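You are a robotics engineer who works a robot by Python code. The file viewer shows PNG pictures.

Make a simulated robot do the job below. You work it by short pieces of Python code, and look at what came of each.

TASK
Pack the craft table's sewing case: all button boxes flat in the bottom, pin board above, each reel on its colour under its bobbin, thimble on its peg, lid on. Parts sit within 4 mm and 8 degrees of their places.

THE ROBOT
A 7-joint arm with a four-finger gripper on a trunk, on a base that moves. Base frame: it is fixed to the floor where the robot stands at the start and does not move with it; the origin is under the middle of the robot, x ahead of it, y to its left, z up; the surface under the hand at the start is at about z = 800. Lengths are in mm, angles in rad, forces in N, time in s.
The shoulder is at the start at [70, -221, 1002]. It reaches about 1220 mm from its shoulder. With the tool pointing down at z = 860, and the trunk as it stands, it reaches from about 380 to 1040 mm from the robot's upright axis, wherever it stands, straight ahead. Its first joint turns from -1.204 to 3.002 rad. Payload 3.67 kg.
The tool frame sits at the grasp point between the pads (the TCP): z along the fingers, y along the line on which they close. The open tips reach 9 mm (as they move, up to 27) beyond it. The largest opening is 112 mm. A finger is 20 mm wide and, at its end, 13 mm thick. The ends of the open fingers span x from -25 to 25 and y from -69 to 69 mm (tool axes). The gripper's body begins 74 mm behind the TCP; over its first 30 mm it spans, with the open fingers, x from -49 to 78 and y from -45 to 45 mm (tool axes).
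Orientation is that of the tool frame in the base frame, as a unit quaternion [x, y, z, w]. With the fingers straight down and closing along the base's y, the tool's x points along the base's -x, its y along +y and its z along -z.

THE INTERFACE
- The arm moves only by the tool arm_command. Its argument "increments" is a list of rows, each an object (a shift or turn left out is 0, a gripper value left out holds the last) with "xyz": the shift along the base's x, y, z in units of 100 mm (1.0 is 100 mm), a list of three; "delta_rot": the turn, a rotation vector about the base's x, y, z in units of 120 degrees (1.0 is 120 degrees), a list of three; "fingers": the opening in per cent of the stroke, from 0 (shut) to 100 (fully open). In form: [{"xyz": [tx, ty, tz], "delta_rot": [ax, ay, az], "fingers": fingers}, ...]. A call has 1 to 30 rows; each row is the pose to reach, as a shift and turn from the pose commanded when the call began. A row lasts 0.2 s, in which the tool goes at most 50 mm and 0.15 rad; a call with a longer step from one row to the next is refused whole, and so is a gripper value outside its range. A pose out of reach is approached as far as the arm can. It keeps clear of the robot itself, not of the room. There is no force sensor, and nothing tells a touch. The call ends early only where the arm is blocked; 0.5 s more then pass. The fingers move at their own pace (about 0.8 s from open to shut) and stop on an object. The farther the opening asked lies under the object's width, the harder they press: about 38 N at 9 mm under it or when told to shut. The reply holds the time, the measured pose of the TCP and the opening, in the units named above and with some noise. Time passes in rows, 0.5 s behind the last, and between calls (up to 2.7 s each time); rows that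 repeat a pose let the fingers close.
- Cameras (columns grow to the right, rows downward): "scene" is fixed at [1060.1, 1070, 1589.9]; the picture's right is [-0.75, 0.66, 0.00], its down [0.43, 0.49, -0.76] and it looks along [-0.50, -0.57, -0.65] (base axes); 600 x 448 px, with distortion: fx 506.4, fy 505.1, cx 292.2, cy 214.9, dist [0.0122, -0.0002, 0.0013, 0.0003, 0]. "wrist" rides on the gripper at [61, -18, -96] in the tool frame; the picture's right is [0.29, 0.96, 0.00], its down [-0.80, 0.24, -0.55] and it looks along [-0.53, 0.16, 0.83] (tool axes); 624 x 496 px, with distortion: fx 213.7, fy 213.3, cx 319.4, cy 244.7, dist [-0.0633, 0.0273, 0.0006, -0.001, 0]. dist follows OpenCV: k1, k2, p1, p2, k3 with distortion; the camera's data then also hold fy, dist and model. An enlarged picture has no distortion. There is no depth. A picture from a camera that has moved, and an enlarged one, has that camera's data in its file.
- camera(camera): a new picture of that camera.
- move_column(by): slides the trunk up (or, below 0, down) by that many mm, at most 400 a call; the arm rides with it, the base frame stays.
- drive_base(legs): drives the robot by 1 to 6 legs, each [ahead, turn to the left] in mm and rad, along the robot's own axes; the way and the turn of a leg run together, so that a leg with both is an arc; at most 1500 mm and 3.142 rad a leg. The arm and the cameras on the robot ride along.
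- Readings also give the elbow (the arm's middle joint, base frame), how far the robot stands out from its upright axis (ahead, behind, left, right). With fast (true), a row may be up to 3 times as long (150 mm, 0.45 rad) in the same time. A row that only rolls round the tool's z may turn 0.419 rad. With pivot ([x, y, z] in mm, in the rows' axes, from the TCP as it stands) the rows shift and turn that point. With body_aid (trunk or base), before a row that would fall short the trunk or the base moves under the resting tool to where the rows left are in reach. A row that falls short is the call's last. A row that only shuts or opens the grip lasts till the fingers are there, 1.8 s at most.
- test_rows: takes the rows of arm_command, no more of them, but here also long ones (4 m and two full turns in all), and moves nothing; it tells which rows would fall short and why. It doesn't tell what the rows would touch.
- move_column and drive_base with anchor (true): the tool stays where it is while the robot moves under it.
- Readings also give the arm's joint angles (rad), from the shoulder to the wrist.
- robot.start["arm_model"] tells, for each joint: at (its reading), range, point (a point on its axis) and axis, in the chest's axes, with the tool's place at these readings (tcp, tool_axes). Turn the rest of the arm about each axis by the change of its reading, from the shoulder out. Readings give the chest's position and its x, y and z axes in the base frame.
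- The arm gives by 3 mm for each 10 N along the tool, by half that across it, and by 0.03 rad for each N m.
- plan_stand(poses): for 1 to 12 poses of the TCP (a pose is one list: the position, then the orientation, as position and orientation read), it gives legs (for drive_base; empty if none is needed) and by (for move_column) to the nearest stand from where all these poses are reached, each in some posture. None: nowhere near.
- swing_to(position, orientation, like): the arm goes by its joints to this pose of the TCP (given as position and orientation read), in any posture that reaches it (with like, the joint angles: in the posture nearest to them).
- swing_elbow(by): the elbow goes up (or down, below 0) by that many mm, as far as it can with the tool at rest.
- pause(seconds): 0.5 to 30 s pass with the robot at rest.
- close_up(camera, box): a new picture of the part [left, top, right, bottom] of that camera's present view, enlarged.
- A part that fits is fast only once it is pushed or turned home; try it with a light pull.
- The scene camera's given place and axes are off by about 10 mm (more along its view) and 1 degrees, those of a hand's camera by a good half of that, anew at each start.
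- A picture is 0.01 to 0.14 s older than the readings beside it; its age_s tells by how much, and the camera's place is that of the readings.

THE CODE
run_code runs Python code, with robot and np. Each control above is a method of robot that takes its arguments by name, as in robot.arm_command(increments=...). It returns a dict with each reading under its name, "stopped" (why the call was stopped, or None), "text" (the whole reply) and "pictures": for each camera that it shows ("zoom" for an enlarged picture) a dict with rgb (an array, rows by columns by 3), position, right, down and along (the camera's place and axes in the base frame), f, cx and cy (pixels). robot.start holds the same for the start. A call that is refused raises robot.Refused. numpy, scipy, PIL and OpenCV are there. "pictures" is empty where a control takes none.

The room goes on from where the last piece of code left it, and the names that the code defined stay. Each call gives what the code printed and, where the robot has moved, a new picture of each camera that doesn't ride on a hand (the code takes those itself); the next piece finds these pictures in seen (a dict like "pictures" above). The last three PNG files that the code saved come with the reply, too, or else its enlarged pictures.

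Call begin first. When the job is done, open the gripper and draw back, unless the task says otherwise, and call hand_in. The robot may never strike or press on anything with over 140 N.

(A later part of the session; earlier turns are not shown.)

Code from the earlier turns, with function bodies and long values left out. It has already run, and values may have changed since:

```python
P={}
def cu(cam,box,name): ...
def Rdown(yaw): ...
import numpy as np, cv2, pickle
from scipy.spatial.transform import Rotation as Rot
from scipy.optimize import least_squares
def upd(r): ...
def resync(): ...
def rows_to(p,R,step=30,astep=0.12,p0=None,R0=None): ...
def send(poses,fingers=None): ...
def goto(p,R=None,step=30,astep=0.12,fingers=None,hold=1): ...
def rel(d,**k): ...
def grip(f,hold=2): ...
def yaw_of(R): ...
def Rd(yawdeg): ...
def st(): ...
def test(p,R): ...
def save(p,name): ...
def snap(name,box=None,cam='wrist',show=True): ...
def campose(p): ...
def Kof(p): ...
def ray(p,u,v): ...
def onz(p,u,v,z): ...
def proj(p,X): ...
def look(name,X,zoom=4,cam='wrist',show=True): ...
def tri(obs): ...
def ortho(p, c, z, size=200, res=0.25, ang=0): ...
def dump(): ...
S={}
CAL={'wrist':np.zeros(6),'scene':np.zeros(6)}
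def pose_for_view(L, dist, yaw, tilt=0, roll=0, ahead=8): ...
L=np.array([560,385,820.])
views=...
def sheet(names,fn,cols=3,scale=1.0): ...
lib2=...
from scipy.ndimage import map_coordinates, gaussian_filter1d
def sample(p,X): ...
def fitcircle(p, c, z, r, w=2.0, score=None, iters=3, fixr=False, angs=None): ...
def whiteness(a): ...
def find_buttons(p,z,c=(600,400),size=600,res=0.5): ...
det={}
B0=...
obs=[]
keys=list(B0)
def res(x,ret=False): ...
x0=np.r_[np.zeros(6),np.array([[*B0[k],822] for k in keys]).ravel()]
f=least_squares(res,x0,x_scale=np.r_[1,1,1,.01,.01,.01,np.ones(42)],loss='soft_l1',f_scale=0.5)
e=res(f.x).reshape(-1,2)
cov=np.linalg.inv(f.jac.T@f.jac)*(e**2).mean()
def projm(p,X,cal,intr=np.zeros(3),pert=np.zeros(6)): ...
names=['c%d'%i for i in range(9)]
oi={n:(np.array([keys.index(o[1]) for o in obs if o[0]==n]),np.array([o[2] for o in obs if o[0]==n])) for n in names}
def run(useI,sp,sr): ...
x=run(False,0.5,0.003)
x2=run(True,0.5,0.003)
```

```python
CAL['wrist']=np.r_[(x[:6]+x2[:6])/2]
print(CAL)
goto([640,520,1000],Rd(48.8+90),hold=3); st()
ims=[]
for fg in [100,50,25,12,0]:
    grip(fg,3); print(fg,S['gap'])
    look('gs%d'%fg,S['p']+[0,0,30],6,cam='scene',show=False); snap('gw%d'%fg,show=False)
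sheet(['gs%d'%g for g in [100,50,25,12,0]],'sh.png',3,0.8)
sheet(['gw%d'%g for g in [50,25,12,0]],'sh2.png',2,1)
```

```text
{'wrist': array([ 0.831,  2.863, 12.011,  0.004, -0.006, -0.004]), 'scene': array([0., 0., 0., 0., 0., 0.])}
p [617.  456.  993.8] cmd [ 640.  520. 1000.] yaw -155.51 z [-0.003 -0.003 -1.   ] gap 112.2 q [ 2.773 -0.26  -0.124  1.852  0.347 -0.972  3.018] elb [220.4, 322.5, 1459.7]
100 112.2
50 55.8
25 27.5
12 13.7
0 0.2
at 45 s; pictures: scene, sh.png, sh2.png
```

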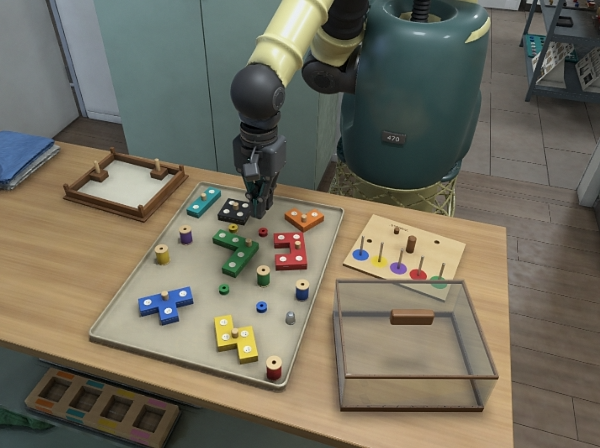

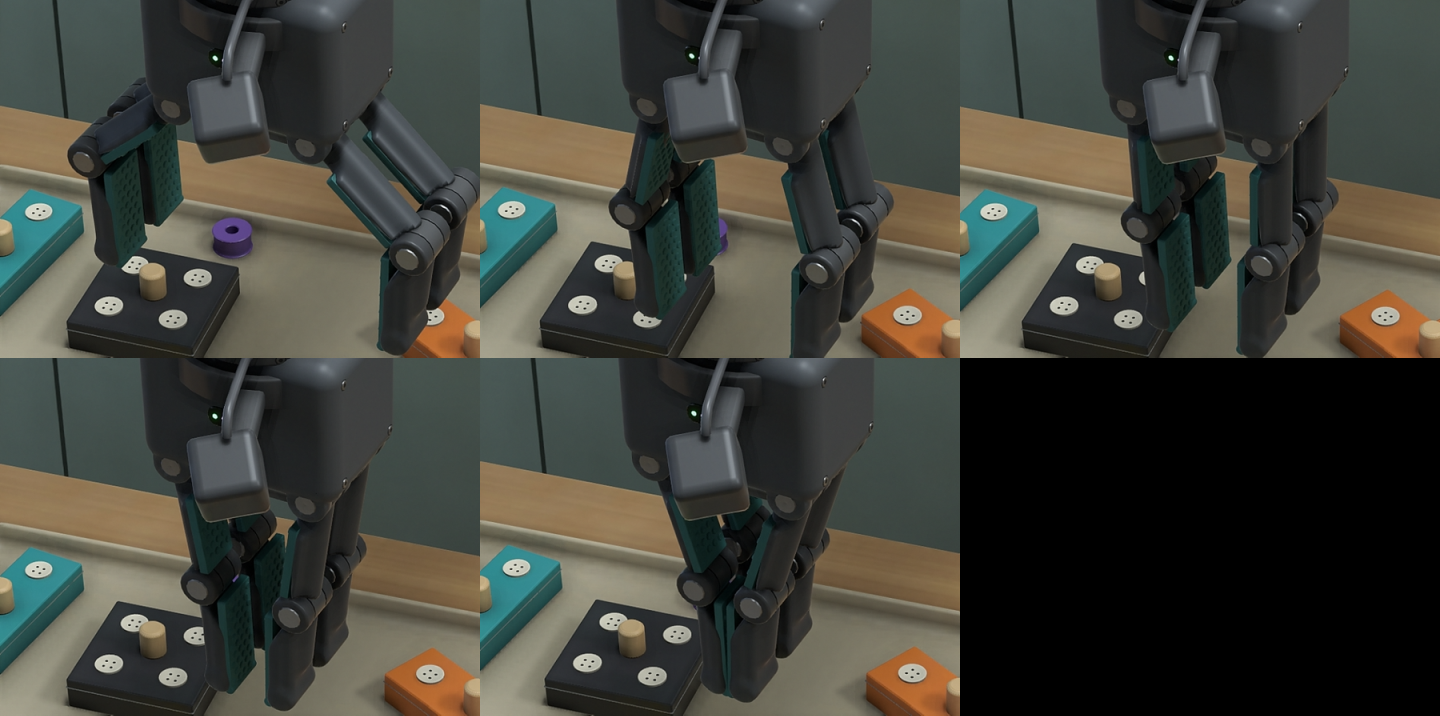

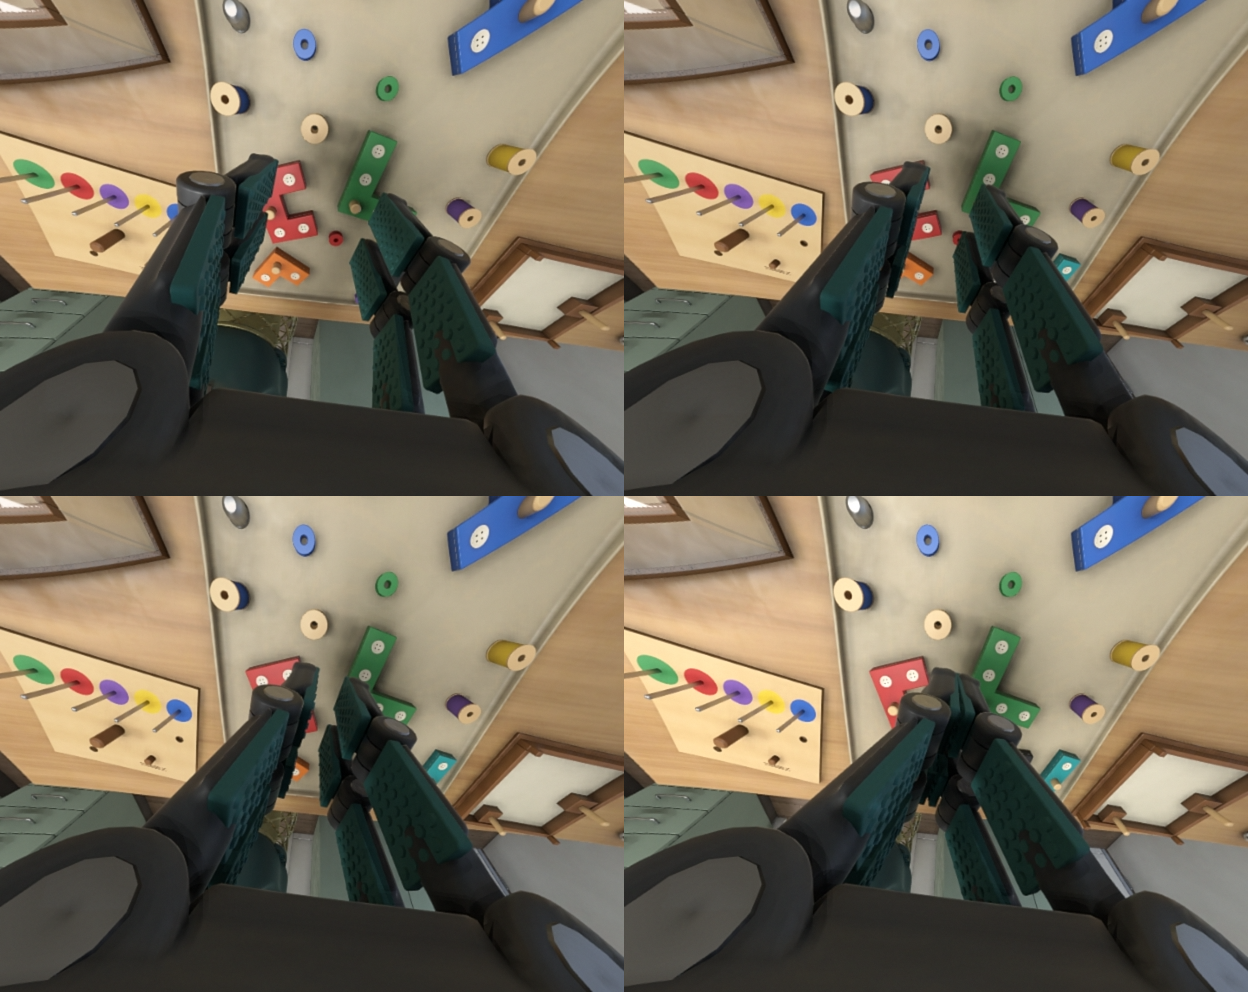

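```python
print(S['r']['text'])
lib3=r'''
def send(poses,fingers=None,tol=8):
    for k in range(0,len(poses),30):
        ch=poses[k:k+30]; rows=[]
        for (p,R) in ch:
            d={'xyz':[float(a) for a in (p-S['cp'])/100],'delta_rot':[float(a) for a in (R*S['cR'].inv()).as_rotvec()/np.radians(120)]}
            if fingers is not None: d['fingers']=float(fingers)
            rows.append(d)
        r=upd(robot.arm_command(increments=rows))
        for (p,R) in ch: S['yaw']+= (yaw_of(R)-S['yaw']+180)%360-180
        S['cp']=ch[-1][0].copy(); S['cR']=ch[-1][1]
        if r['stopped'] or np.linalg.norm(S['p']-S['cp'])>tol or (S['R']*S['cR'].inv()).magnitude()>0.06:
            print('STOPPED/SHORT',r['stopped'],r['text']); st(); raise RuntimeError('stopped: '+str(r['stopped']))
    return r
def gy(p,yaw=None,tilt=None,step=30,astep=7,fingers=None,hold=2):
    # go to p with unwrapped yaw (deg); tilt = rotvec in tool axes
    yaw=S['yaw'] if yaw is None else yaw; y0=S['yaw']; p0=S['cp']; p=np.array(p,float)
    t0=(Rd(y0).inv()*S['cR']).as_rotvec(); t1=np.zeros(3) if tilt is None else np.array(tilt,float)
    n=max(1,int(np.ceil(max(np.linalg.norm(p-p0)/step,(abs(yaw-y0)+np.degrees(np.linalg.norm(t1-t0)))/astep))))
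    ps=[(p0+(p-p0)*s,Rd(y0+(yaw-y0)*s)*Rot.from_rotvec(t0+(t1-t0)*s)) for s in np.arange(1,n+1)/n]
    return send(ps+[ps[-1]]*hold,fingers)
def sheet(names,fn,cols=3,scale=1.0):
    ims=[P[n]['rgb'] if isinstance(n,str) else n for n in names]
    ims=[cv2.resize(a,None,fx=scale,fy=scale,interpolation=cv2.INTER_AREA if scale<=1 else cv2.INTER_CUBIC) for a in ims]
    h=max(a.shape[0] for a in ims); w=max(a.shape[1] for a in ims); rows=(len(ims)+cols-1)//cols
    o=np.zeros((rows*h,cols*w,3),np.uint8)
    for i,a in enumerate(ims): o[i//cols*h:i//cols*h+a.shape[0],i%cols*w:i%cols*w+a.shape[1]]=a
    save(o,fn)
'''
open('lib3.py','w').write(lib3); exec(lib3)
resync(); S['yaw']=yaw_of(S['R']); st()
try:
    gy(S['cp']+[0,0,10],S['yaw']+30,fingers=100)
except RuntimeError as e: print(e)
st()
```

```text
clock: 45.4
position: [616.9, 457.2, 994.1]
orientation: [0.977, 0.213, -0.002, 0.001]
finger_gap: 0.2
joint angles: [2.772, -0.26, -0.124, 1.852, 0.347, -0.972, 3.016]
elbow: [225.7, 321.6, 1456.3]
joints allow a turn about the tool's z of: [0.0, -6.283]
trunk travel left (down, up): [-450.0, 390.0]
robot x, y, heading: [-71.0, 259.0, 0.529]
stands out: [782.0, 280.0, 300.0, 304.0]
chest position: [-68.5, 256.3, 1002.0]
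chest axes: [[0.8632, 0.5049, -0.0001], [-0.5049, 0.8632, 0.0002], [0.0002, -0.0001, 1.0]]
p [616.9 457.2 994.1] cmd [616.9 457.2 994.1] yaw -155.40 z [-0.003 -0.003 -1.   ] gap 0.2 q [ 2.772 -0.26  -0.124  1.852  0.347 -0.972  3.016] elb [225.7, 321.6, 1456.3]
p [ 616.3  457.  1002.9] cmd [ 616.9  457.2 1004.1] yaw -125.08 z [ 0.001 -0.002 -1.   ] gap 111.9 q [ 2.793 -0.15  -0.03   1.845  0.187 -0.955  2.627] elb [243.7, 272.2, 1470.1]
at 47 s; pictures: scene
```

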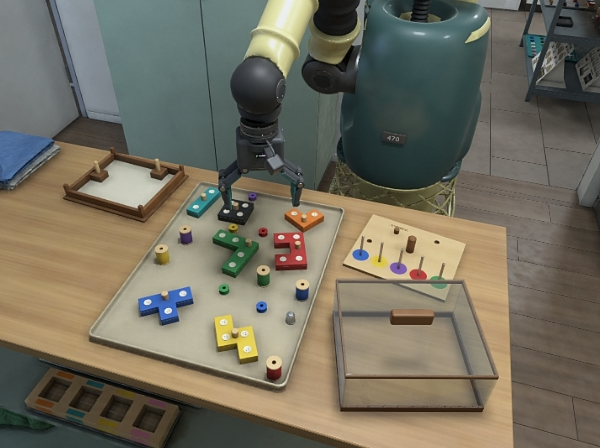

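```python
gy([690,300,1000],30); st()
def toolX(p,Xt): return p['tp']+Rot.from_quat(p['tq']).apply(Xt)
# nominal camera in tool
As=[];ts=[]
for n,p in P.items():
    if p.get('cam')=='wrist' and 'tq' in p:
        Rt=Rot.from_quat(p['tq']); M=Rot.from_matrix(np.array([p['right'],p['down'],p['along']]).T)
        As.append((Rt.inv()*M).as_quat()); ts.append(Rt.inv().apply(np.array(p['position'])-p['tp']))
XR=Rot.from_quat(As).mean(); Xt=np.median(ts,0); print(XR.as_matrix().T,Xt,np.std(ts,0))
def toolpose(p):
    M=Rot.from_matrix(np.array([p['right'],p['down'],p['along']]).T); Rt=M*XR.inv()
    return np.array(p['position'])-Rt.apply(Xt),Rt
def toolX(p,X):
    t,R=toolpose(p); return t+R.apply(X)
def mark(p,Xs,col=(255,0,0),img=None,r=3):
    a=p['rgb'].copy() if img is None else img
    for uv in proj(p,np.array(Xs)): cv2.circle(a,(int(round(uv[0]*16)),int(round(uv[1]*16))),r*16,col,1,cv2.LINE_AA,4)
    return a
ims=[]
for fg,tz in [(100,9),(50,25.3)]:
    grip(fg,4); f0=snap('tmp',show=False)
    for sgn in(-1,1):
        p=look('pad%d_%d'%(fg,sgn),toolX(f0,[5,sgn*S['gap']/2,tz-5]),4,show=False)
        ims.append(mark(p,[toolX(p,[xx,sgn*S['gap']/2,tz]) for xx in(-25,-5,5,25)]))
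sheet(ims,'sh.png',2)
```

```text
p [689.9 299.4 998.6] cmd [ 690.  300. 1000.] yaw 30.02 z [ 0.001 -0.004 -1.   ] gap 111.9 q [ 2.765  0.634  0.309  1.862 -0.768 -1.173  0.464] elb [416.6, -62.2, 1385.4]
[[ 0.288  0.958 -0.   ]
 [-0.797  0.239 -0.554]
 [-0.531  0.16   0.832]] [ 60.445 -17.776 -95.783] [0.853 0.839 0.9  ]
at 55 s; pictures: scene, sh.png
```

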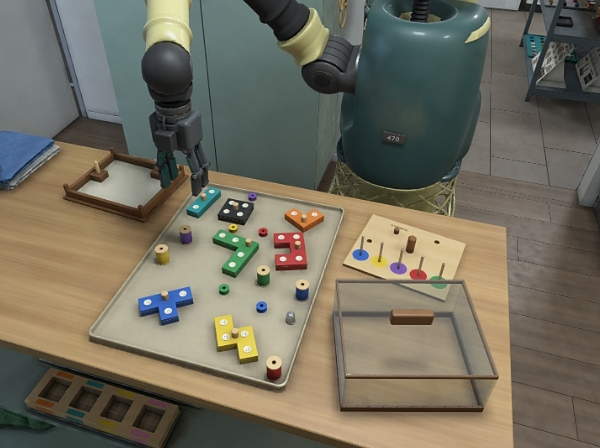

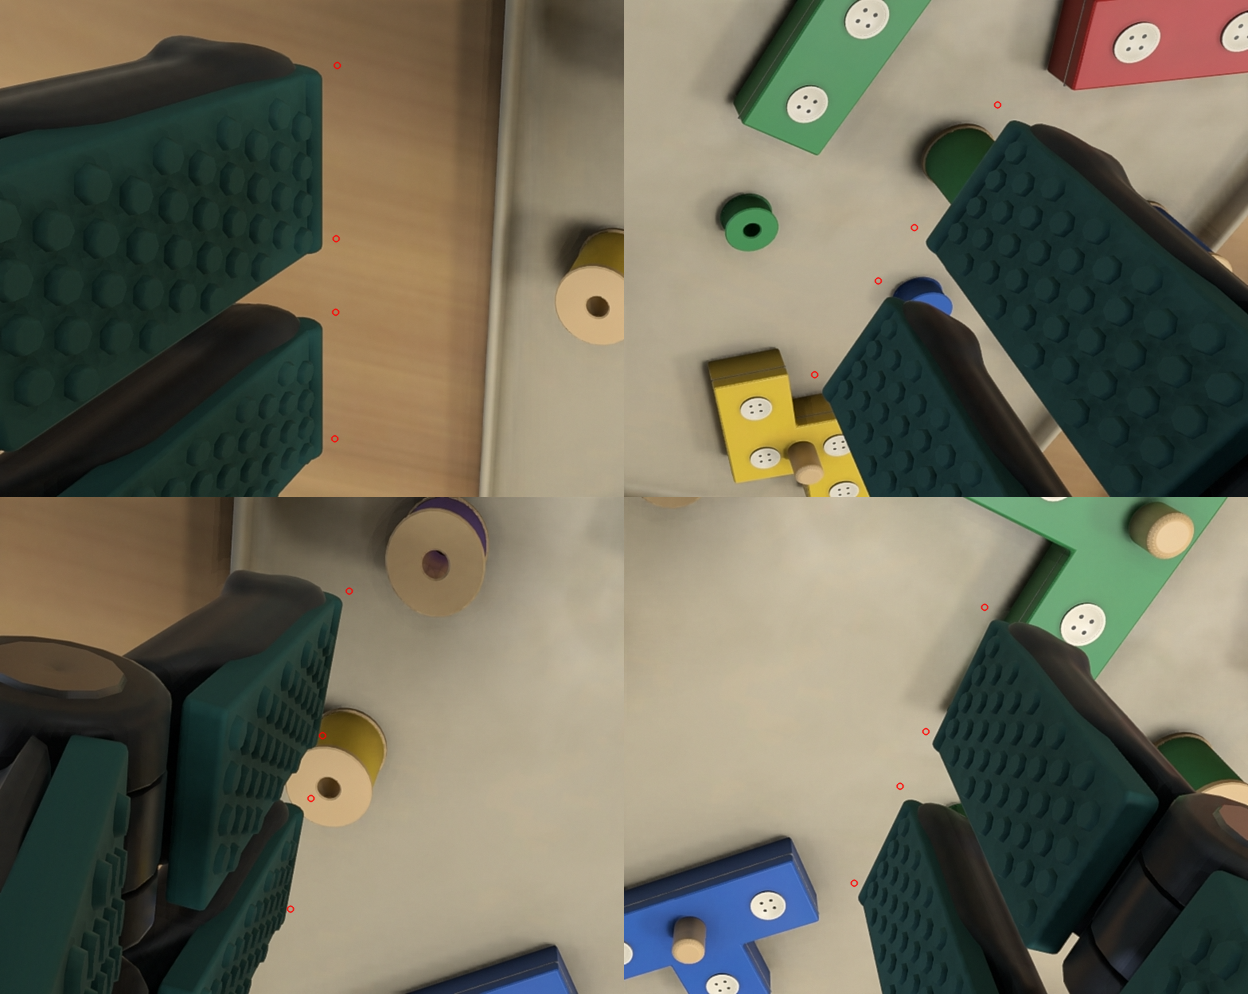

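```python
gy([700,20,1020],30,fingers=100,hold=0); st()
for i in range(6):
    upd(robot.pause(seconds=0.5)); p=snap('tmp',show=False); t,R=toolpose(p); print(S['p'],t,yaw_of(R),R.as_matrix()[:,2]*1000,S['r']['chest position'])
snap('w'); look('case0',[690,15,810],2)
```

```text
p [ 699.1   21.3 1020.4] cmd [ 700.   20. 1020.] yaw 29.91 z [ 0.002 -0.006 -1.   ] gap 112.0 q [ 2.873  1.464  0.672  1.892 -1.339 -1.918  0.419] elb [406.2, -318.6, 1072.3]
[ 698.4   21.1 1019.9] [ 699.238   19.742 1020.921] 29.949966289510275 [   1.453   -3.517 -999.993] [-67.0, 255.3, 1005.4]
[ 698.5   19.9 1019.1] [ 699.494   19.105 1018.93 ] 29.891981675522054 [   0.519   -2.404 -999.997] [-67.3, 255.7, 1005.3]
[ 698.1   20.8 1020.3] [ 699.869   19.756 1019.094] 29.86860537295761 [   1.104   -3.777 -999.992] [-68.1, 256.9, 1004.4]
[ 698.    21.  1020.4] [ 699.766   19.943 1019.186] 29.871223775654983 [   1.093   -3.931 -999.992] [-68.1, 257.0, 1004.4]
[ 697.9   21.  1020.5] [ 699.675   20.034 1019.286] 29.872353221784323 [   1.199   -4.035 -999.991] [-68.2, 257.1, 1004.4]
[ 697.9   21.  1020.5] [ 699.679   20.031 1019.286] 29.872350604440836 [   1.235   -4.069 -999.991] [-68.2, 257.1, 1004.4]
at 61 s; pictures: scene, w.png, case0.png
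```

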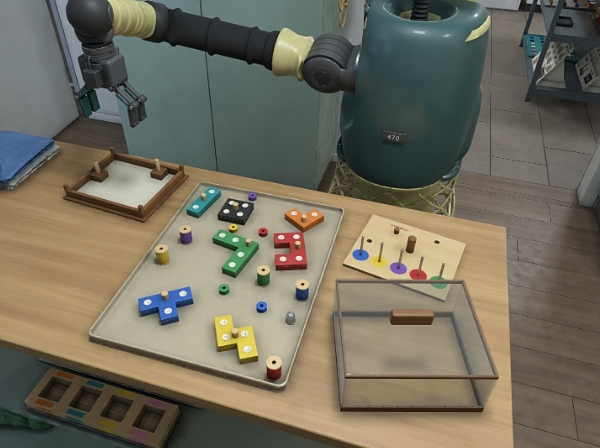

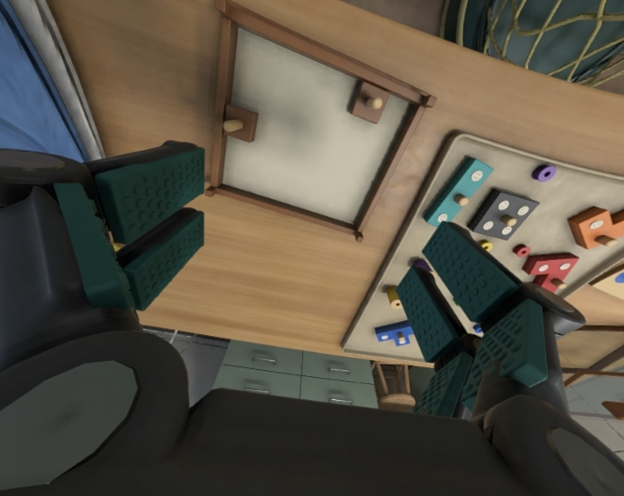

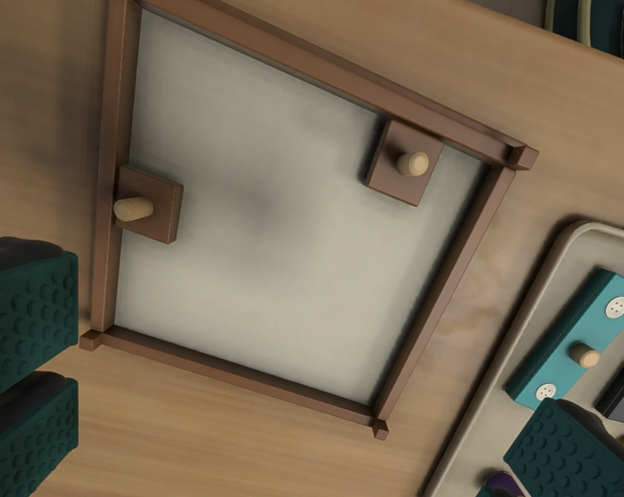

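```python
for i,(yaw,tilt,roll,d) in enumerate(views):
    p,R=pose_for_view(L,d,yaw,tilt,roll); t,Rt=toolpose(P['c%d'%i]); print(i,(t-p).round(2),(P['c%d'%i]['tp']-p).round(2),((Rt*R.inv()).as_rotvec()*1000).round(1),((Rot.from_quat(P['c%d'%i]['tq'])*Rt.inv()).as_rotvec()*1000).round(1))
s=snap('sc',cam='scene',show=False)
for uv in[(318,189),(335,185),(122,150),(82,113),(50,135)]: print(uv,onz(s,*uv,0).round())
snap('z',[60,0,400,254],cam='scene')
```

```text
0 [ 2.41 -0.44  1.23] [ 1.66 -2.03  1.31] [-2.6  1.9 -1.8] [-1.8 -1.1  0.1]
1 [ 1.82 -0.05  1.74] [1.35 0.15 1.05] [ 1.2 -1.4 -1. ] [ 0.3 -2.1 -0.9]
2 [ 2.82 -2.24  1.02] [ 2.1  -2.5  -0.17] [ 2.8 -8.  -4.4] [-2.3  0.8 -2. ]
3 [ 3.3  -2.07  0.13] [ 1.63 -1.63 -1.31] [ 4.1 -0.4 -1. ] [ 0.2 -0.1  1.8]
4 [ 2.31 -1.61  0.78] [2.   0.2  1.03] [4.4 2.1 0.1] [-4.1 -0.1 -1.1]
5 [ 2.83 -0.51  1.62] [ 1.45 -1.12  1.25] [ 2.  -0.2  0.1] [-1.4 -1.1  1.3]
6 [ 1.79 -1.48  0.52] [ 2.22 -1.04 -0.31] [-4.8 -1.9  3.3] [ 1.2 -0.5 -2.6]
7 [ 2.11 -0.61  0.5 ] [ 1.42 -0.1  -0.45] [-4.9  3.3  3. ] [ 1.8 -0.4  2.3]
8 [ 1.17 -0.69  0.9 ] [0.37 0.42 1.53] [-3.1 -0.3  1.1] [ 0.4 -0.4 -1.2]
(318, 189) [-411. -407.    0.]
(335, 185) [-501. -374.    0.]
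(122, 150) [  178. -1412.     0.]
(82, 113) [  169. -1974.     0.]
(50, 135) [  423. -1843.     0.]
at 61 s; pictures: z.png
```

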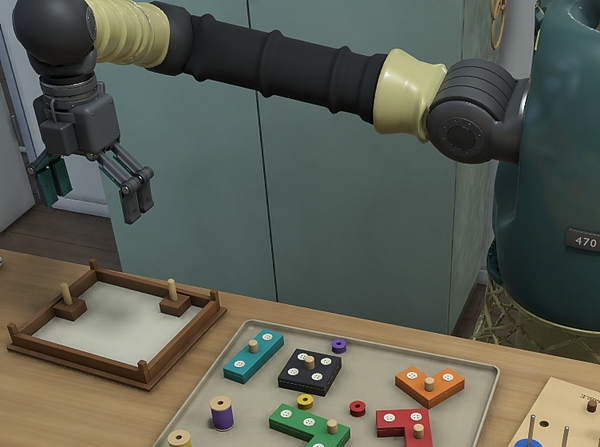

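```python
r=upd(robot.move_column(by=130,anchor=True)); print(r['text'])
r=upd(robot.swing_elbow(by=200)); print(r['text'])
```

```text
clock: 63.9
position: [698.8, 21.5, 1018.0]
orientation: [-0.258, 0.966, -0.002, -0.001]
finger_gap: 112.0
joint angles: [2.724, 1.593, 0.66, 1.983, -1.494, -1.806, 0.415]
elbow: [394.4, -333.4, 1127.6]
trunk travel left (down, up): [-580.0, 260.0]
robot x, y, heading: [-71.0, 259.0, 0.529]
stands out: [600.0, 280.0, 300.0, 820.0]
chest position: [-69.2, 257.8, 1130.4]
chest axes: [[0.8632, 0.5049, -0.0002], [-0.5049, 0.8632, 0.0008], [0.0005, -0.0006, 1.0]]
clock: 69.5
position: [699.0, 20.9, 1020.3]
orientation: [-0.258, 0.966, -0.002, -0.001]
finger_gap: 112.0
joint angles: [2.681, 1.609, 0.668, 1.991, -1.518, -1.777, 0.414]
elbow: [389.0, -333.2, 1142.0]
out of reach, approached as far as the arm can: row 1
trunk travel left (down, up): [-580.0, 260.0]
robot x, y, heading: [-71.0, 259.0, 0.529]
stands out: [599.0, 280.0, 300.0, 821.0]
chest position: [-68.8, 256.2, 1152.6]
chest axes: [[0.8632, 0.5049, -0.0002], [-0.5049, 0.8632, 0.0008], [0.0006, -0.0006, 1.0]]
at 70 s; pictures: scene
```

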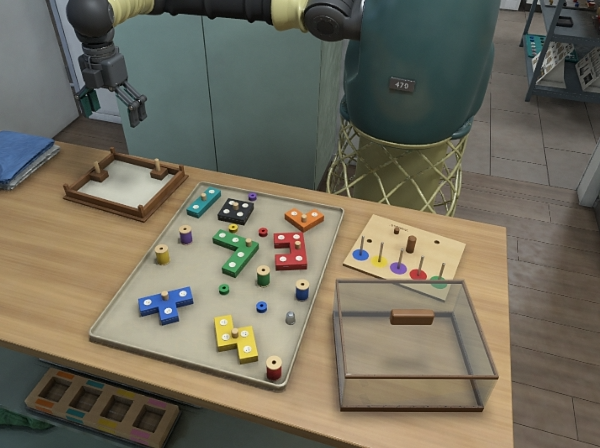

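```python
lib4=r'''
AM=robot.start['arm_model']
Q0=np.array(AM['at']); QR=np.array(AM['range']); AP=np.array(AM['point']); AA=np.array(AM['axis']); AA/=np.linalg.norm(AA,axis=1)[:,None]
def fk(q,cpos=None,cax=None):
    cpos=np.array(S['r']['chest position']) if cpos is None else np.array(cpos); cax=np.array(S['r']['chest axes']).T if cax is None else cax
    R=np.eye(3); t=np.zeros(3); pts=[]
    for i in range(7):
        pts.append(cpos+cax@(R@AP[i]+t))
        Ri=cv2.Rodrigues(AA[i]*(q[i]-Q0[i]))[0]; t=t+R@(AP[i]-Ri@AP[i]); R=R@Ri
    return cpos+cax@(R@np.array(AM['tcp'])+t), cax@R@np.array(AM['tool_axes']).T, np.array(pts)
def ik(p,R,q0,cpos=None,fix=None):
    Rm=R.as_matrix()
    def r(q):
        a,b,_=fk(q,cpos); e=np.r_[(a-p)/100,cv2.Rodrigues(b@Rm.T)[0].ravel()*3]
        if fix is not None: e=np.r_[e,(q[fix[0]]-fix[1])]
        else: e=np.r_[e,(q-q0)*1e-3]
        return e
    g=least_squares(r,np.clip(q0,QR[:,0]+1e-3,QR[:,1]-1e-3),bounds=(QR[:,0],QR[:,1]))
    return g.x,np.linalg.norm(g.fun[:6])
'''
open('lib4.py','w').write(lib4); exec(lib4)
resync(); st(); print(fk(S['q'])[0])
for tz in (1020,860):
  for cz in (1002,1150):
    print('tz',tz,'cz',cz)
    q=S['q'].copy()
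    for q3 in [0.9,0.66,0.4,0.2,0,-0.2,-0.4,-0.7]:
        q,e=ik(np.array([700,20,tz]),Rd(30),q,[-68.8,256.2,cz],fix=(2,q3)); print(q.round(2),round(e,3),fk(q,[-68.8,256.2,cz])[2][3].round())
```

```text
p [ 699.    20.9 1020.3] cmd [ 699.    20.9 1020.3] yaw 29.91 z [-0.001 -0.004 -1.   ] gap 112.0 q [ 2.681  1.609  0.668  1.991 -1.518 -1.777  0.414] elb [389.0, -333.2, 1142.0]
[ 697.596   20.157 1019.121]
tz 1020 cz 1002
[ 2.67  1.48  0.9   1.88 -1.35 -1.95  0.42] 0.0 [ 410. -317. 1057.]
[ 2.89  1.46  0.66  1.88 -1.33 -1.92  0.41] 0.0 [ 405. -320. 1071.]
[ 2.97  1.43  0.54  1.87 -1.31 -1.88  0.4 ] 0.058 [ 402. -318. 1089.]
[ 2.97  1.4   0.51  1.86 -1.3  -1.86  0.39] 0.133 [ 404. -314. 1103.]
[ 2.97  1.36  0.48  1.84 -1.27 -1.83  0.38] 0.217 [ 405. -308. 1120.]
[ 2.97  1.31  0.43  1.82 -1.24 -1.8   0.37] 0.318 [ 406. -300. 1143.]
[ 2.97  1.22  0.34  1.79 -1.18 -1.73  0.33] 0.473 [ 406. -283. 1185.]
[ 2.85  0.12 -0.7   1.88  0.12 -0.96 -0.77] 0.0 [ 296.  115. 1486.]
tz 1020 cz 1150
[ 2.45  1.6   0.9   1.98 -1.51 -1.77  0.41] 0.0 [ 390. -335. 1146.]
[ 2.69  1.6   0.66  1.98 -1.51 -1.78  0.41] 0.0 [ 390. -335. 1141.]
[ 2.97  1.62  0.4   1.98 -1.53 -1.8   0.41] 0.002 [ 392. -333. 1130.]
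[ 2.97  1.57  0.36  1.97 -1.5  -1.76  0.41] 0.086 [ 397. -331. 1155.]
[ 2.97  1.5   0.3   1.95 -1.45 -1.69  0.41] 0.193 [ 402. -325. 1192.]
[ 2.97  0.69 -0.36  1.97 -0.77 -0.88  0.01] 0.086 [ 364. -143. 1531.]
[ 2.97  0.64 -0.4   1.98 -0.7  -0.83 -0.06] 0.001 [ 357. -127. 1545.]
[ 2.65  0.16 -0.7   1.98  0.3  -0.7  -0.92] 0.0 [ 386.  141. 1586.]
tz 860 cz 1002
[ 2.42  1.6   0.9   1.99 -1.52 -1.75  0.41] 0.0 [ 388. -336.  996.]
[ 2.67  1.61  0.66  1.99 -1.53 -1.76  0.41] 0.0 [ 389. -336.  990.]
[ 2.95  1.64  0.4   1.99 -1.55 -1.79  0.41] 0.0 [ 391. -334.  975.]
[ 2.97  1.59  0.35  1.98 -1.52 -1.75  0.41] 0.082 [ 396. -331.  999.]
[ 2.97  1.51  0.28  1.96 -1.47 -1.68  0.41] 0.191 [ 402. -326. 1039.]
[ 2.97  0.73 -0.35  1.98 -0.82 -0.89  0.05] 0.082 [ 369. -156. 1370.]
[ 2.95  0.66 -0.4   1.99 -0.72 -0.82 -0.04] 0.0 [ 363. -130. 1391.]
[ 2.63  0.17 -0.7   1.99  0.33 -0.68 -0.95] 0.0 [ 394.  144. 1432.]
tz 860 cz 1150
[ 2.12  1.61  0.9   1.99 -1.64 -1.46  0.4 ] 0.0 [ 384. -339. 1135.]
[ 2.37  1.62  0.66  1.99 -1.65 -1.48  0.4 ] 0.0 [ 383. -339. 1128.]
[ 2.65  1.65  0.4   1.99 -1.67 -1.52  0.4 ] 0.0 [ 381. -339. 1111.]
[ 2.97  1.8   0.2   1.99 -1.77 -1.68  0.37] 0.003 [ 374. -330. 1034.]
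[ 2.97  1.53 -0.    1.97 -1.6  -1.42  0.41] 0.116 [ 400. -328. 1166.]
[ 2.97  1.26 -0.2   1.99 -1.43 -1.1   0.39] 0.003 [ 408. -298. 1294.]
[ 2.65  0.67 -0.4   1.99 -0.72 -0.51 -0.05] 0.0 [ 459.  -77. 1487.]
[ 2.32  0.17 -0.7   1.99  0.82 -0.55 -1.35] 0.0 [ 496.  202. 1478.]
at 70 s; pictures: scene
```

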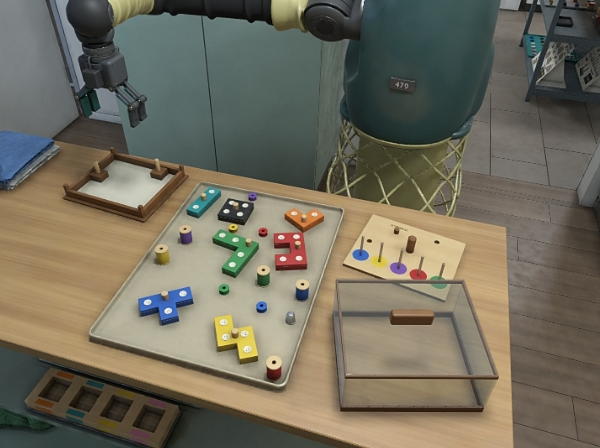

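```python
def settle(t=2.0): 
    upd(robot.pause(seconds=t))
def cur():
    return toolpose(snap('tmp',show=False))
def view(name,L,d,yaw,zoom=2,tilt=0,roll=0,ahead=8,show=False):
    p,R=pose_for_view(L,d,yaw,tilt,roll,ahead); gy(p,yaw,(Rd(yaw).inv()*R).as_rotvec()); settle(); t,Rt=cur()
    print(name,'err',(t-p).round(2),((Rt*R.inv()).as_rotvec()*1000).round(1),S['q'],S['r']['chest position'][2])
    return look(name,L,zoom,show=show)
Lc=np.array([690,10,810.])
for i,(yaw,d,ah) in enumerate([(30,330,14),(120,330,14),(-60,330,14),(-140,330,14)]):
    view('case%d'%i,Lc,d,yaw,2,ahead=ah)
sheet(['case%d'%i for i in range(4)],'sh.png',2)
```

```text
case0 err [ 3.02 -1.16 -0.87] [-4.3 -0.1 -0.8] [ 2.71   1.691  0.73   2.023 -1.545 -1.887  0.396] 1152.6
case1 err [-0.24 -1.31 -1.53] [-0.8 -2.5  0. ] [ 2.674  1.644  0.728  1.969 -1.532 -1.834 -1.204] 1152.6
case2 err [-0.19 -2.53 -2.18] [ 0.4 -2.5  2.2] [ 2.625  1.642  0.777  2.037 -1.511 -1.827  2.004] 1152.6
STOPPED/SHORT None clock: 89.3
position: [694.1, 21.5, 1033.5]
orientation: [0.859, 0.511, 0.0, 0.0]
finger_gap: 112.0
joint angles: [2.604, 1.606, 0.771, 1.997, -1.503, -1.796, 3.011]
elbow: [388.9, -335.9, 1145.1]
out of reach, approached as far as the arm can: row 10 (row 10: joint 7 at its end (1 is at the shoulder); short by 2.0 mm and 0.14 rad)
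joints allow a turn about the tool's z of: [0.0, -5.934]
trunk travel left (down, up): [-601.0, 239.0]
robot x, y, heading: [-71.0, 259.0, 0.529]
stands out: [605.0, 280.0, 300.0, 821.0]
chest position: [-68.7, 256.1, 1152.6]
chest axes: [[0.8632, 0.5049, -0.0002], [-0.5049, 0.8632, 0.0009], [0.0006, -0.0007, 1.0]]
p [ 694.1   21.5 1033.5] cmd [ 698.7   23.8 1034.2] yaw -118.51 z [ 0.  0. -1.] gap 112.0 q [ 2.604  1.606  0.771  1.997 -1.503 -1.796  3.011] elb [388.9, -335.9, 1145.1]
Traceback (most recent call last):
  File "code20", line 12, in <module>
    view('case%d'%i,Lc,d,yaw,2,ahead=ah)
    ~~~~^^^^^^^^^^^^^^^^^^^^^^^^^^^^^^^^
  File "code20", line 7, in view
    p,R=pose_for_view(L,d,yaw,tilt,roll,ahead); gy(p,yaw,(Rd(yaw).inv()*R).as_rotvec()); settle(); t,Rt=cur()
                                                ~~^^^^^^^^^^^^^^^^^^^^^^^^^^^^^^^^^^^^^
RuntimeError: stopped: None
at 89 s; pictures: scene, 147_zoom.png, 152_zoom.png, 157_zoom.png
```

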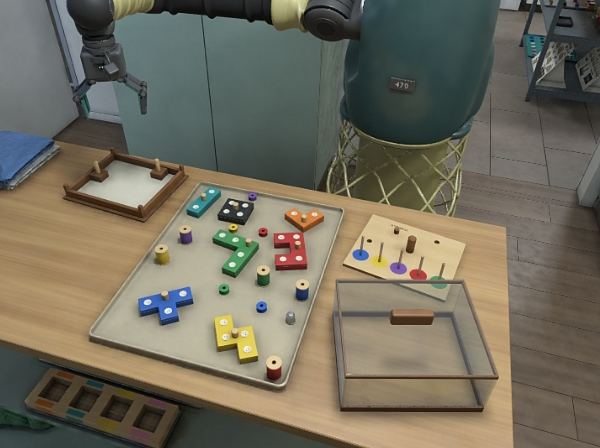

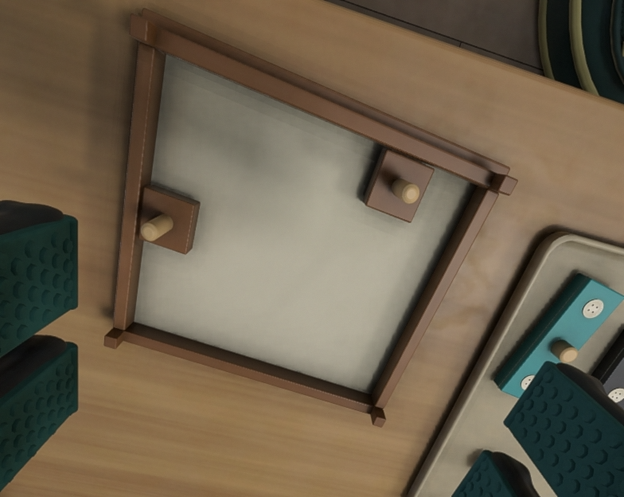

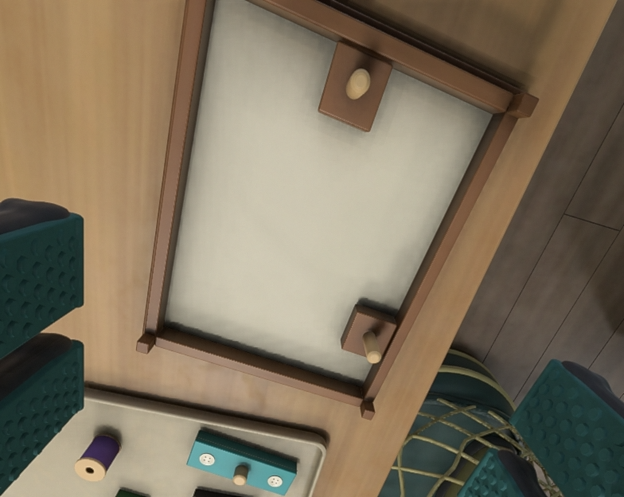

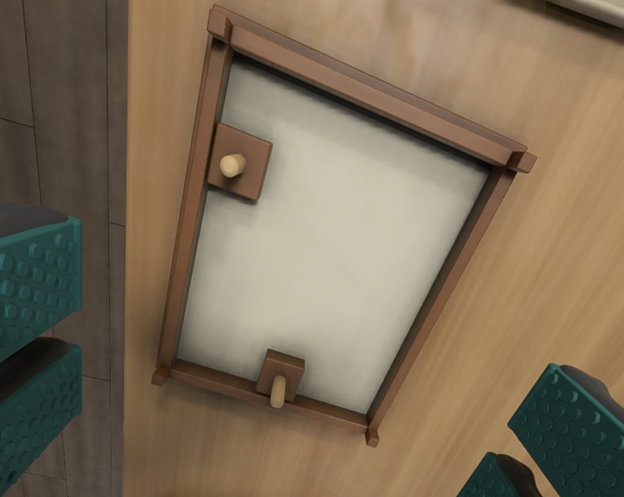

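```python
def resync():
    settle(1.0); t,R=cur(); S['cp']=t.copy(); S['cR']=R
    S['yaw']+=(yaw_of(R)-S['yaw']+180)%360-180
resync(); gy([690,10,1030],20)
A,B,C=P['case0'],P['case1'],P['case2']
print('dowel1',tri([(A,406,193),(B,374,356),(C,232,165)]))
print('dowel2',tri([(A,149,232),(B,357,86),(C,277,402)]))
print('post near-left',tri([(A,507,186),(B,368,410),(C,216,27)]))
print('post far-left',tri([(A,378,419),(B,143,346),(C,527,163)]))
print('post far-right',tri([(A,111,341),(C,372,440)]))
print('block1 corners',tri([(A,365,204),(B,358,306),(C,273,143)]),tri([(A,412,221),(B,341,347),(C,225,124)]))
print('block2 corners',tri([(A,199,202),(B,370,129),(C,268,349)]),tri([(A,188,253),(B,318,110),(C,304,360)]))
ims=[ortho(P['case%d'%i],[690,10],825,280,0.4,31-90) for i in range(3)]
sheet(ims,'sh.png',3,0.75)
```

```text
dowel1 (array([619.914,  15.954, 862.225]), [np.float64(2.580734131480231), np.float64(1.3658792270240274), np.float64(1.5299980629917005)])
dowel2 (array([740.676, -70.461, 867.008]), [np.float64(1.7543496744087579), np.float64(1.1653752488047437), np.float64(1.2547988065334859)])
post near-left (array([574.955,  54.105, 845.499]), [np.float64(1.4784392979589858), np.float64(1.1890695258502284), np.float64(1.4733860722370677)])
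post far-left (array([732.376, 137.657, 845.24 ]), [np.float64(1.2216052959294479), np.float64(0.6828839312209356), np.float64(0.5712352039549317)])
post far-right (array([830.304, -49.949, 845.626]), [np.float64(1.6222258838102492), np.float64(1.6222258838101238)])
block1 corners (array([628.674,  23.667, 766.517]), [np.float64(13.35676008015083), np.float64(9.748788118200538), np.float64(12.372312249705903)]) (array([619.457,  31.882, 840.797]), [np.float64(7.575273448588323), np.float64(11.034922012612284), np.float64(18.38968797453481)])
block2 corners (array([720.123, -66.261, 815.834]), [np.float64(1.6233214625904395), np.float64(1.642101076987601), np.float64(1.2282610500402407)]) (array([748.325, -50.37 , 819.189]), [np.float64(3.4528261242971428), np.float64(0.5495932922687506), np.float64(3.1267324663524207)])
at 95 s; pictures: scene, sh.png
```

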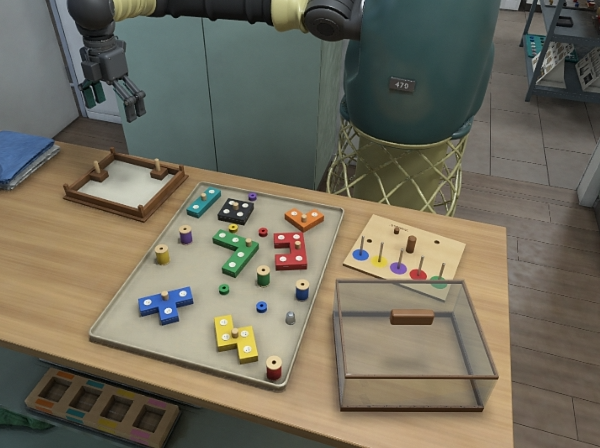

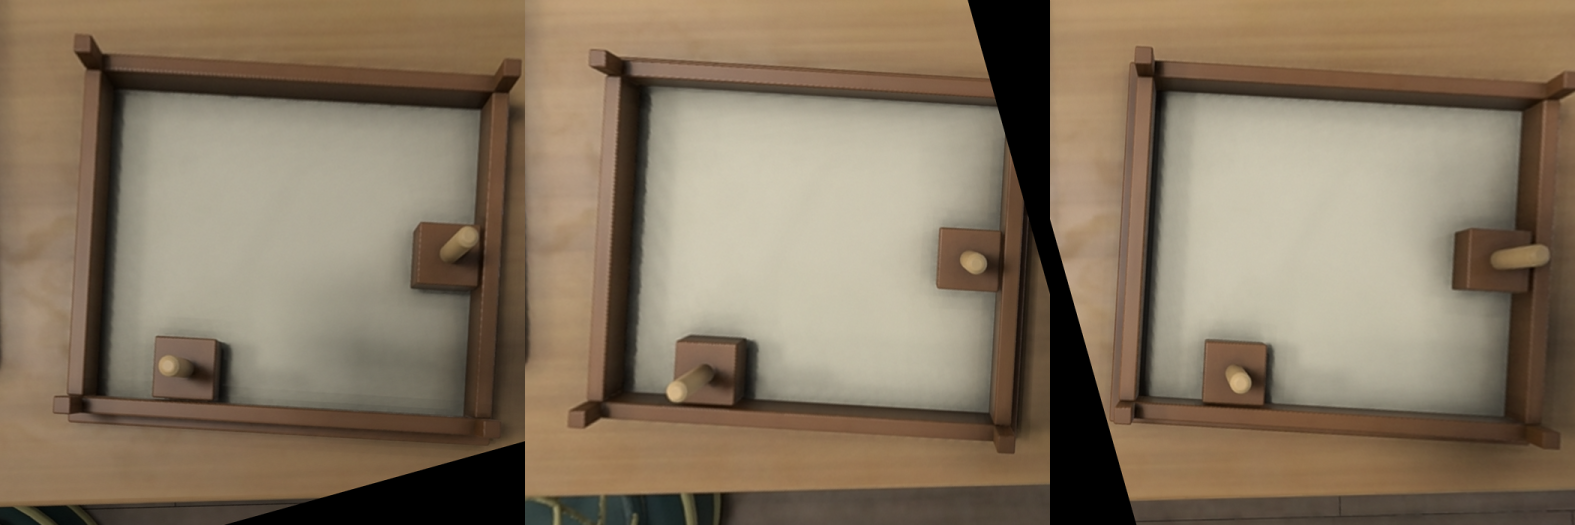

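```python
vs=[([570,280],30,300,0,0),([570,280],110,220,0,0),([570,280],-60,220,0,0),([560,385],-60,320,20,0),([560,385],30,220,25,0),([560,385],30,300,-15,20),([560,385],120,300,25,0),([560,385],190,260,10,0),([560,385],190,330,0,-20),([520,430],100,200,0,0),([520,430],10,200,0,0),([700,330],10,300,0,0),([790,450],10,300,0,0),([790,450],100,300,0,0),([720,580],100,300,0,0),([720,580],10,300,0,0)]
for i,(Lp,yaw,d,tilt,roll) in enumerate(vs):
    p,R=pose_for_view([*Lp,820],d,yaw,tilt,roll); print(p.round(),end=' ')
print()
for i,(Lp,yaw,d,tilt,roll) in enumerate(vs):
    view('d%d'%i,np.array([*Lp,820.]),d,yaw,2,tilt,roll)
sheet(['d%d'%i for i in range(len(vs))],'sh.png',4,0.6)
```

```text
[ 585.  296. 1021.] [551. 307. 942.] [594. 257. 942.] [ 628.  321. 1021.] [616. 444. 916.] [ 491.  412. 1008.] [484. 457. 993.] [511. 361. 974.] [ 509.  448. 1037.] [504. 462. 922.] [552. 446. 922.] [ 720.  340. 1021.] [ 810.  460. 1021.] [ 780.  470. 1021.] [ 710.  600. 1021.] [ 740.  590. 1021.] 
d0 err [-1.35 -0.77 -1.16] [-4.9 -0.5  1.4] [ 2.332  1.066  0.873  2.187 -1.295 -1.379  0.974] 1153.6
d1 err [ 0.32  1.38 -0.74] [-4.1 -5.   0.8] [ 2.178  1.058  0.888  2.269 -1.438 -1.29  -0.298] 1153.1
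d2 err [-1.94  0.32 -0.99] [0.4 2.9 0.2] [ 2.293  1.143  0.749  2.215 -1.429 -1.29   2.512] 1153.8
d3 err [-0.88  0.33 -1.29] [2.5 2.4 2.3] [ 2.257  1.101  0.885  1.99  -0.997 -1.255  2.262] 1150.4
d4 err [-0.65 -0.79 -0.72] [-6.1  1.4  1.8] [ 1.899  0.642  1.037  1.719 -1.077 -1.567  0.92 ] 1153.8
d5 err [ 0.23 -0.    0.15] [ 3.8 -0.8 -3.2] [ 2.218  0.696  1.016  2.382 -1.656 -1.419  1.648] 1153.8
d6 err [-0.23  0.25 -1.4 ] [-3.2 -2.6 -1.8] [ 2.124  0.518  1.065  2.19  -1.433 -1.557 -0.045] 1152.8
d7 err [-0.42 -0.94 -1.46] [ 5.4 -0.7  2.1] [ 2.128  0.991  1.042  2.374 -1.576 -1.286 -1.457] 1152.6
d8 err [ 0.48  0.34 -0.43] [5.6 1.8 5.4] [ 2.164  0.595  1.087  2.1   -1.264 -1.576 -1.457] 1153.7
d9 err [ 0.81 -0.51 -1.4 ] [-1.  -3.8 -0.9] [ 2.114  0.658  0.906  2.157 -1.363 -1.094  0.091] 1153.6
d10 err [-1.38 -0.59  0.04] [-0.5  0.1 -2.6] [ 2.206  0.644  0.763  2.093 -1.279 -1.016  1.515] 1152.4
d11 err [-1.52 -1.34 -1.78] [-1.1 -0.3 -1.8] [ 2.316  0.867  0.738  1.84  -1.169 -1.262  1.068] 1151.9
d12 err [-0.01 -0.68 -1.85] [-0.1 -0.2 -2.6] [ 2.129  0.614  0.827  1.454 -1.056 -1.272  0.946] 1152.0
d13 err [-0.73  0.63  0.3 ] [-0.   2.4 -4.9] [ 2.04   0.679  1.019  1.524 -1.19  -1.361 -0.508] 1154.5
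d14 err [1.23 0.25 0.07] [ 0.3  0.6 -4.6] [ 2.011  0.471  1.059  1.475 -1.141 -1.332 -0.36 ] 1152.0
d15 err [-0.66  0.33 -1.34] [-4.5  2.7 -0.1] [ 2.107  0.408  0.862  1.419 -0.981 -1.237  1.084] 1152.3
at 175 s; pictures: scene, sh.png
```

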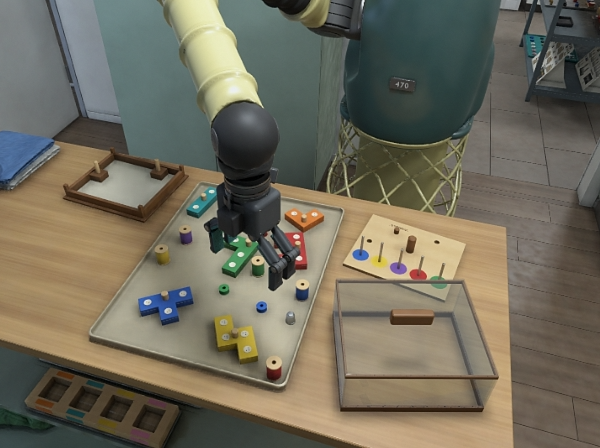

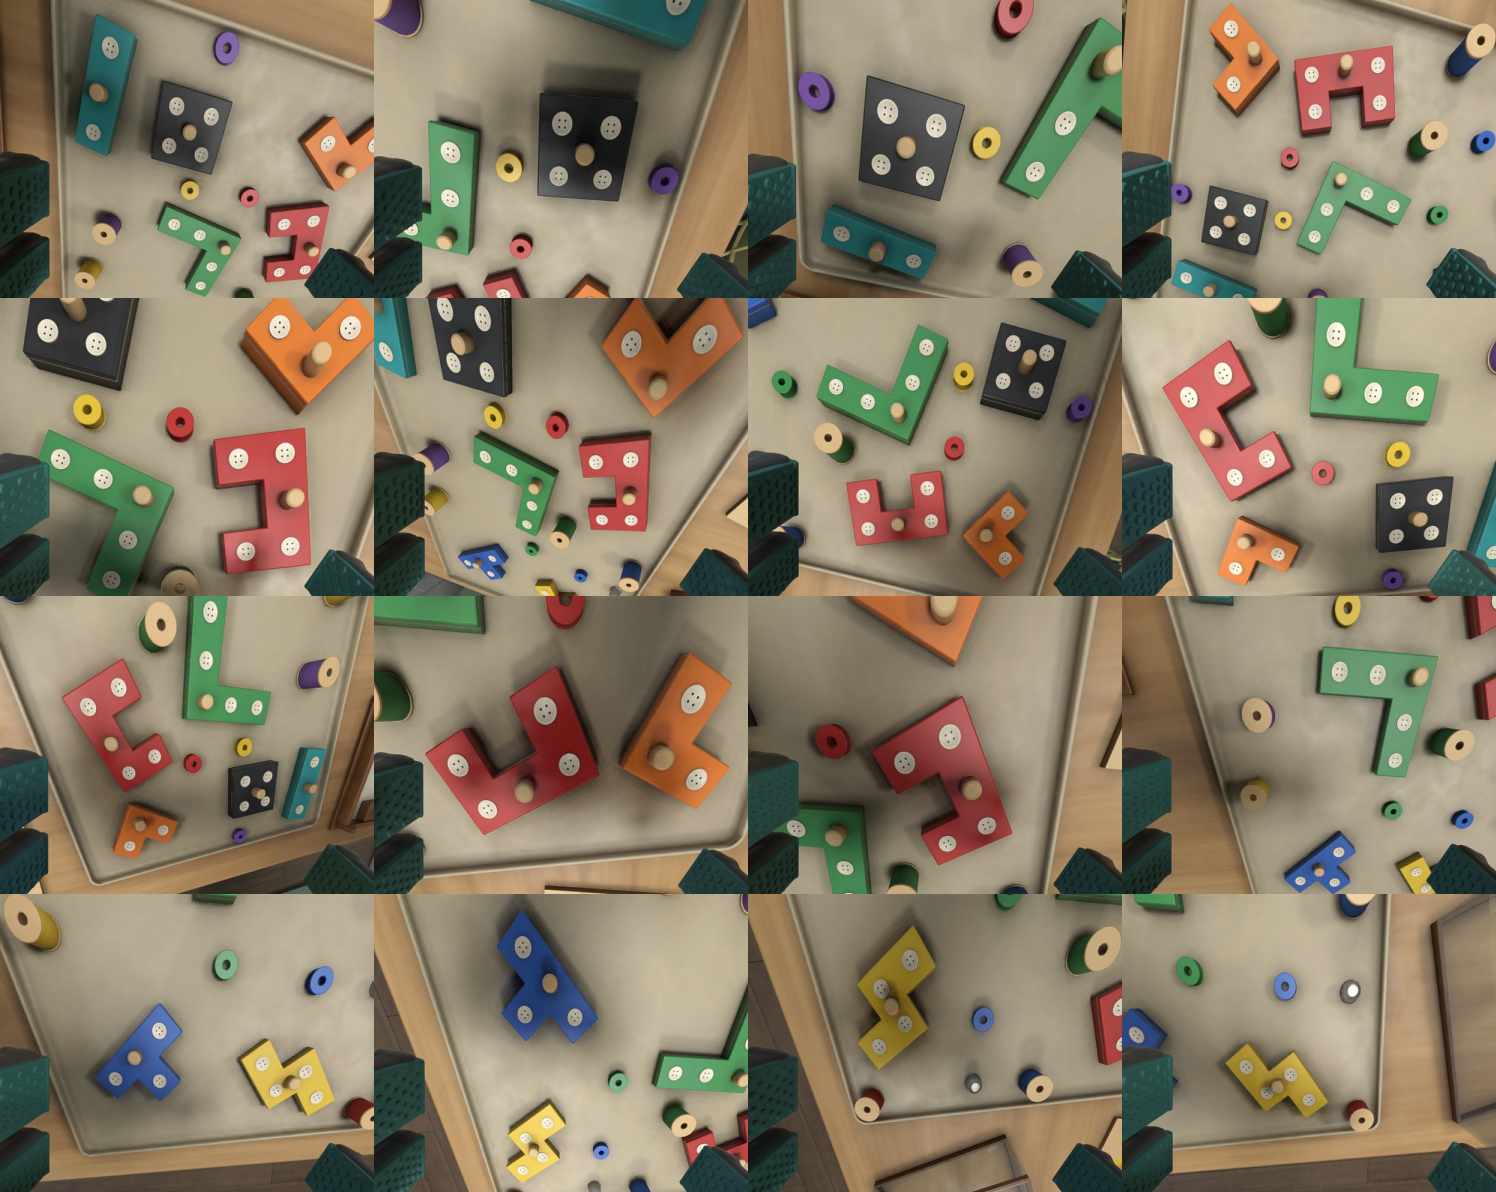

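```python
ZB=826
names=['d%d'%i for i in range(16)]
det={n:find_buttons(P[n],ZB,c=(640,420),size=640) for n in names}
pts=[]
for n in names:
    for c,r,q in det[n]:
        if q>0.85 and 6.75<r<7.3: pts.append((n,c,r))
cl=[]
for n,c,r in pts:
    for k in cl:
        if np.linalg.norm(np.mean([a[1] for a in k],0)-c)<5: k.append((n,c,r)); break
    else: cl.append([(n,c,r)])
for k in cl: print(len(k),np.mean([a[1] for a in k],0),np.std([a[1] for a in k],0),np.mean([a[2] for a in k]).round(2))
```

```text
9 [549.893 491.399] [0.467 1.001] 7.03
1 [528.754 472.86 ] [0. 0.] 6.75
9 [577.334 471.262] [0.491 0.976] 7.02
9 [509.574 436.554] [0.44  0.998] 7.03
9 [536.996 416.404] [0.432 0.984] 7.03
7 [668.833 416.479] [0.582 0.859] 7.01
9 [637.545 402.941] [0.629 0.937] 7.02
8 [460.397 371.556] [0.423 1.023] 7.01
11 [619.731 358.501] [0.719 0.947] 7.02
10 [632.93 327.3 ] [0.742 0.884] 7.01
9 [559.592 292.765] [0.733 0.921] 7.09
8 [530.971 274.363] [0.795 0.992] 7.1
4 [553.589 268.004] [1.107 1.748] 6.88
9 [577.996 264.119] [0.733 0.91 ] 7.1
6 [549.298 245.62 ] [0.897 1.055] 7.09
4 [624.332 204.136] [0.6   0.821] 7.15
1 [595.549 186.443] [0. 0.] 6.96
3 [561.584 177.   ] [0.64 0.38] 7.13
7 [425.853 405.16 ] [0.469 1.044] 7.02
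3 [527.336 465.816] [1.873 1.725] 6.81
3 [609.408 388.137] [1.882 1.147] 6.82
1 [536.203 469.704] [0. 0.] 6.87
1 [617.571 390.974] [0. 0.] 6.83
1 [562.224 263.115] [0. 0.] 6.93
1 [531.17  466.445] [0. 0.] 6.79
2 [456.793 404.633] [1.052 0.583] 6.85
2 [555.891 261.8  ] [1.047 0.042] 6.88
5 [768.46 529.03] [0.82  0.728] 6.98
3 [833.393 438.919] [0.107 0.674] 7.13
4 [789.221 419.53 ] [0.146 0.563] 7.1
1 [828.415 410.959] [0. 0.] 6.98
3 [852.811 394.831] [0.089 0.568] 7.14
4 [769.958 605.54 ] [0.908 0.915] 6.98
4 [754.111 575.288] [0.894 0.824] 6.97
4 [784.367 559.451] [0.919 0.735] 6.98
2 [822.932 406.509] [1.326 0.963] 7.09
at 175 s; pictures: none, as the robot has not moved
```

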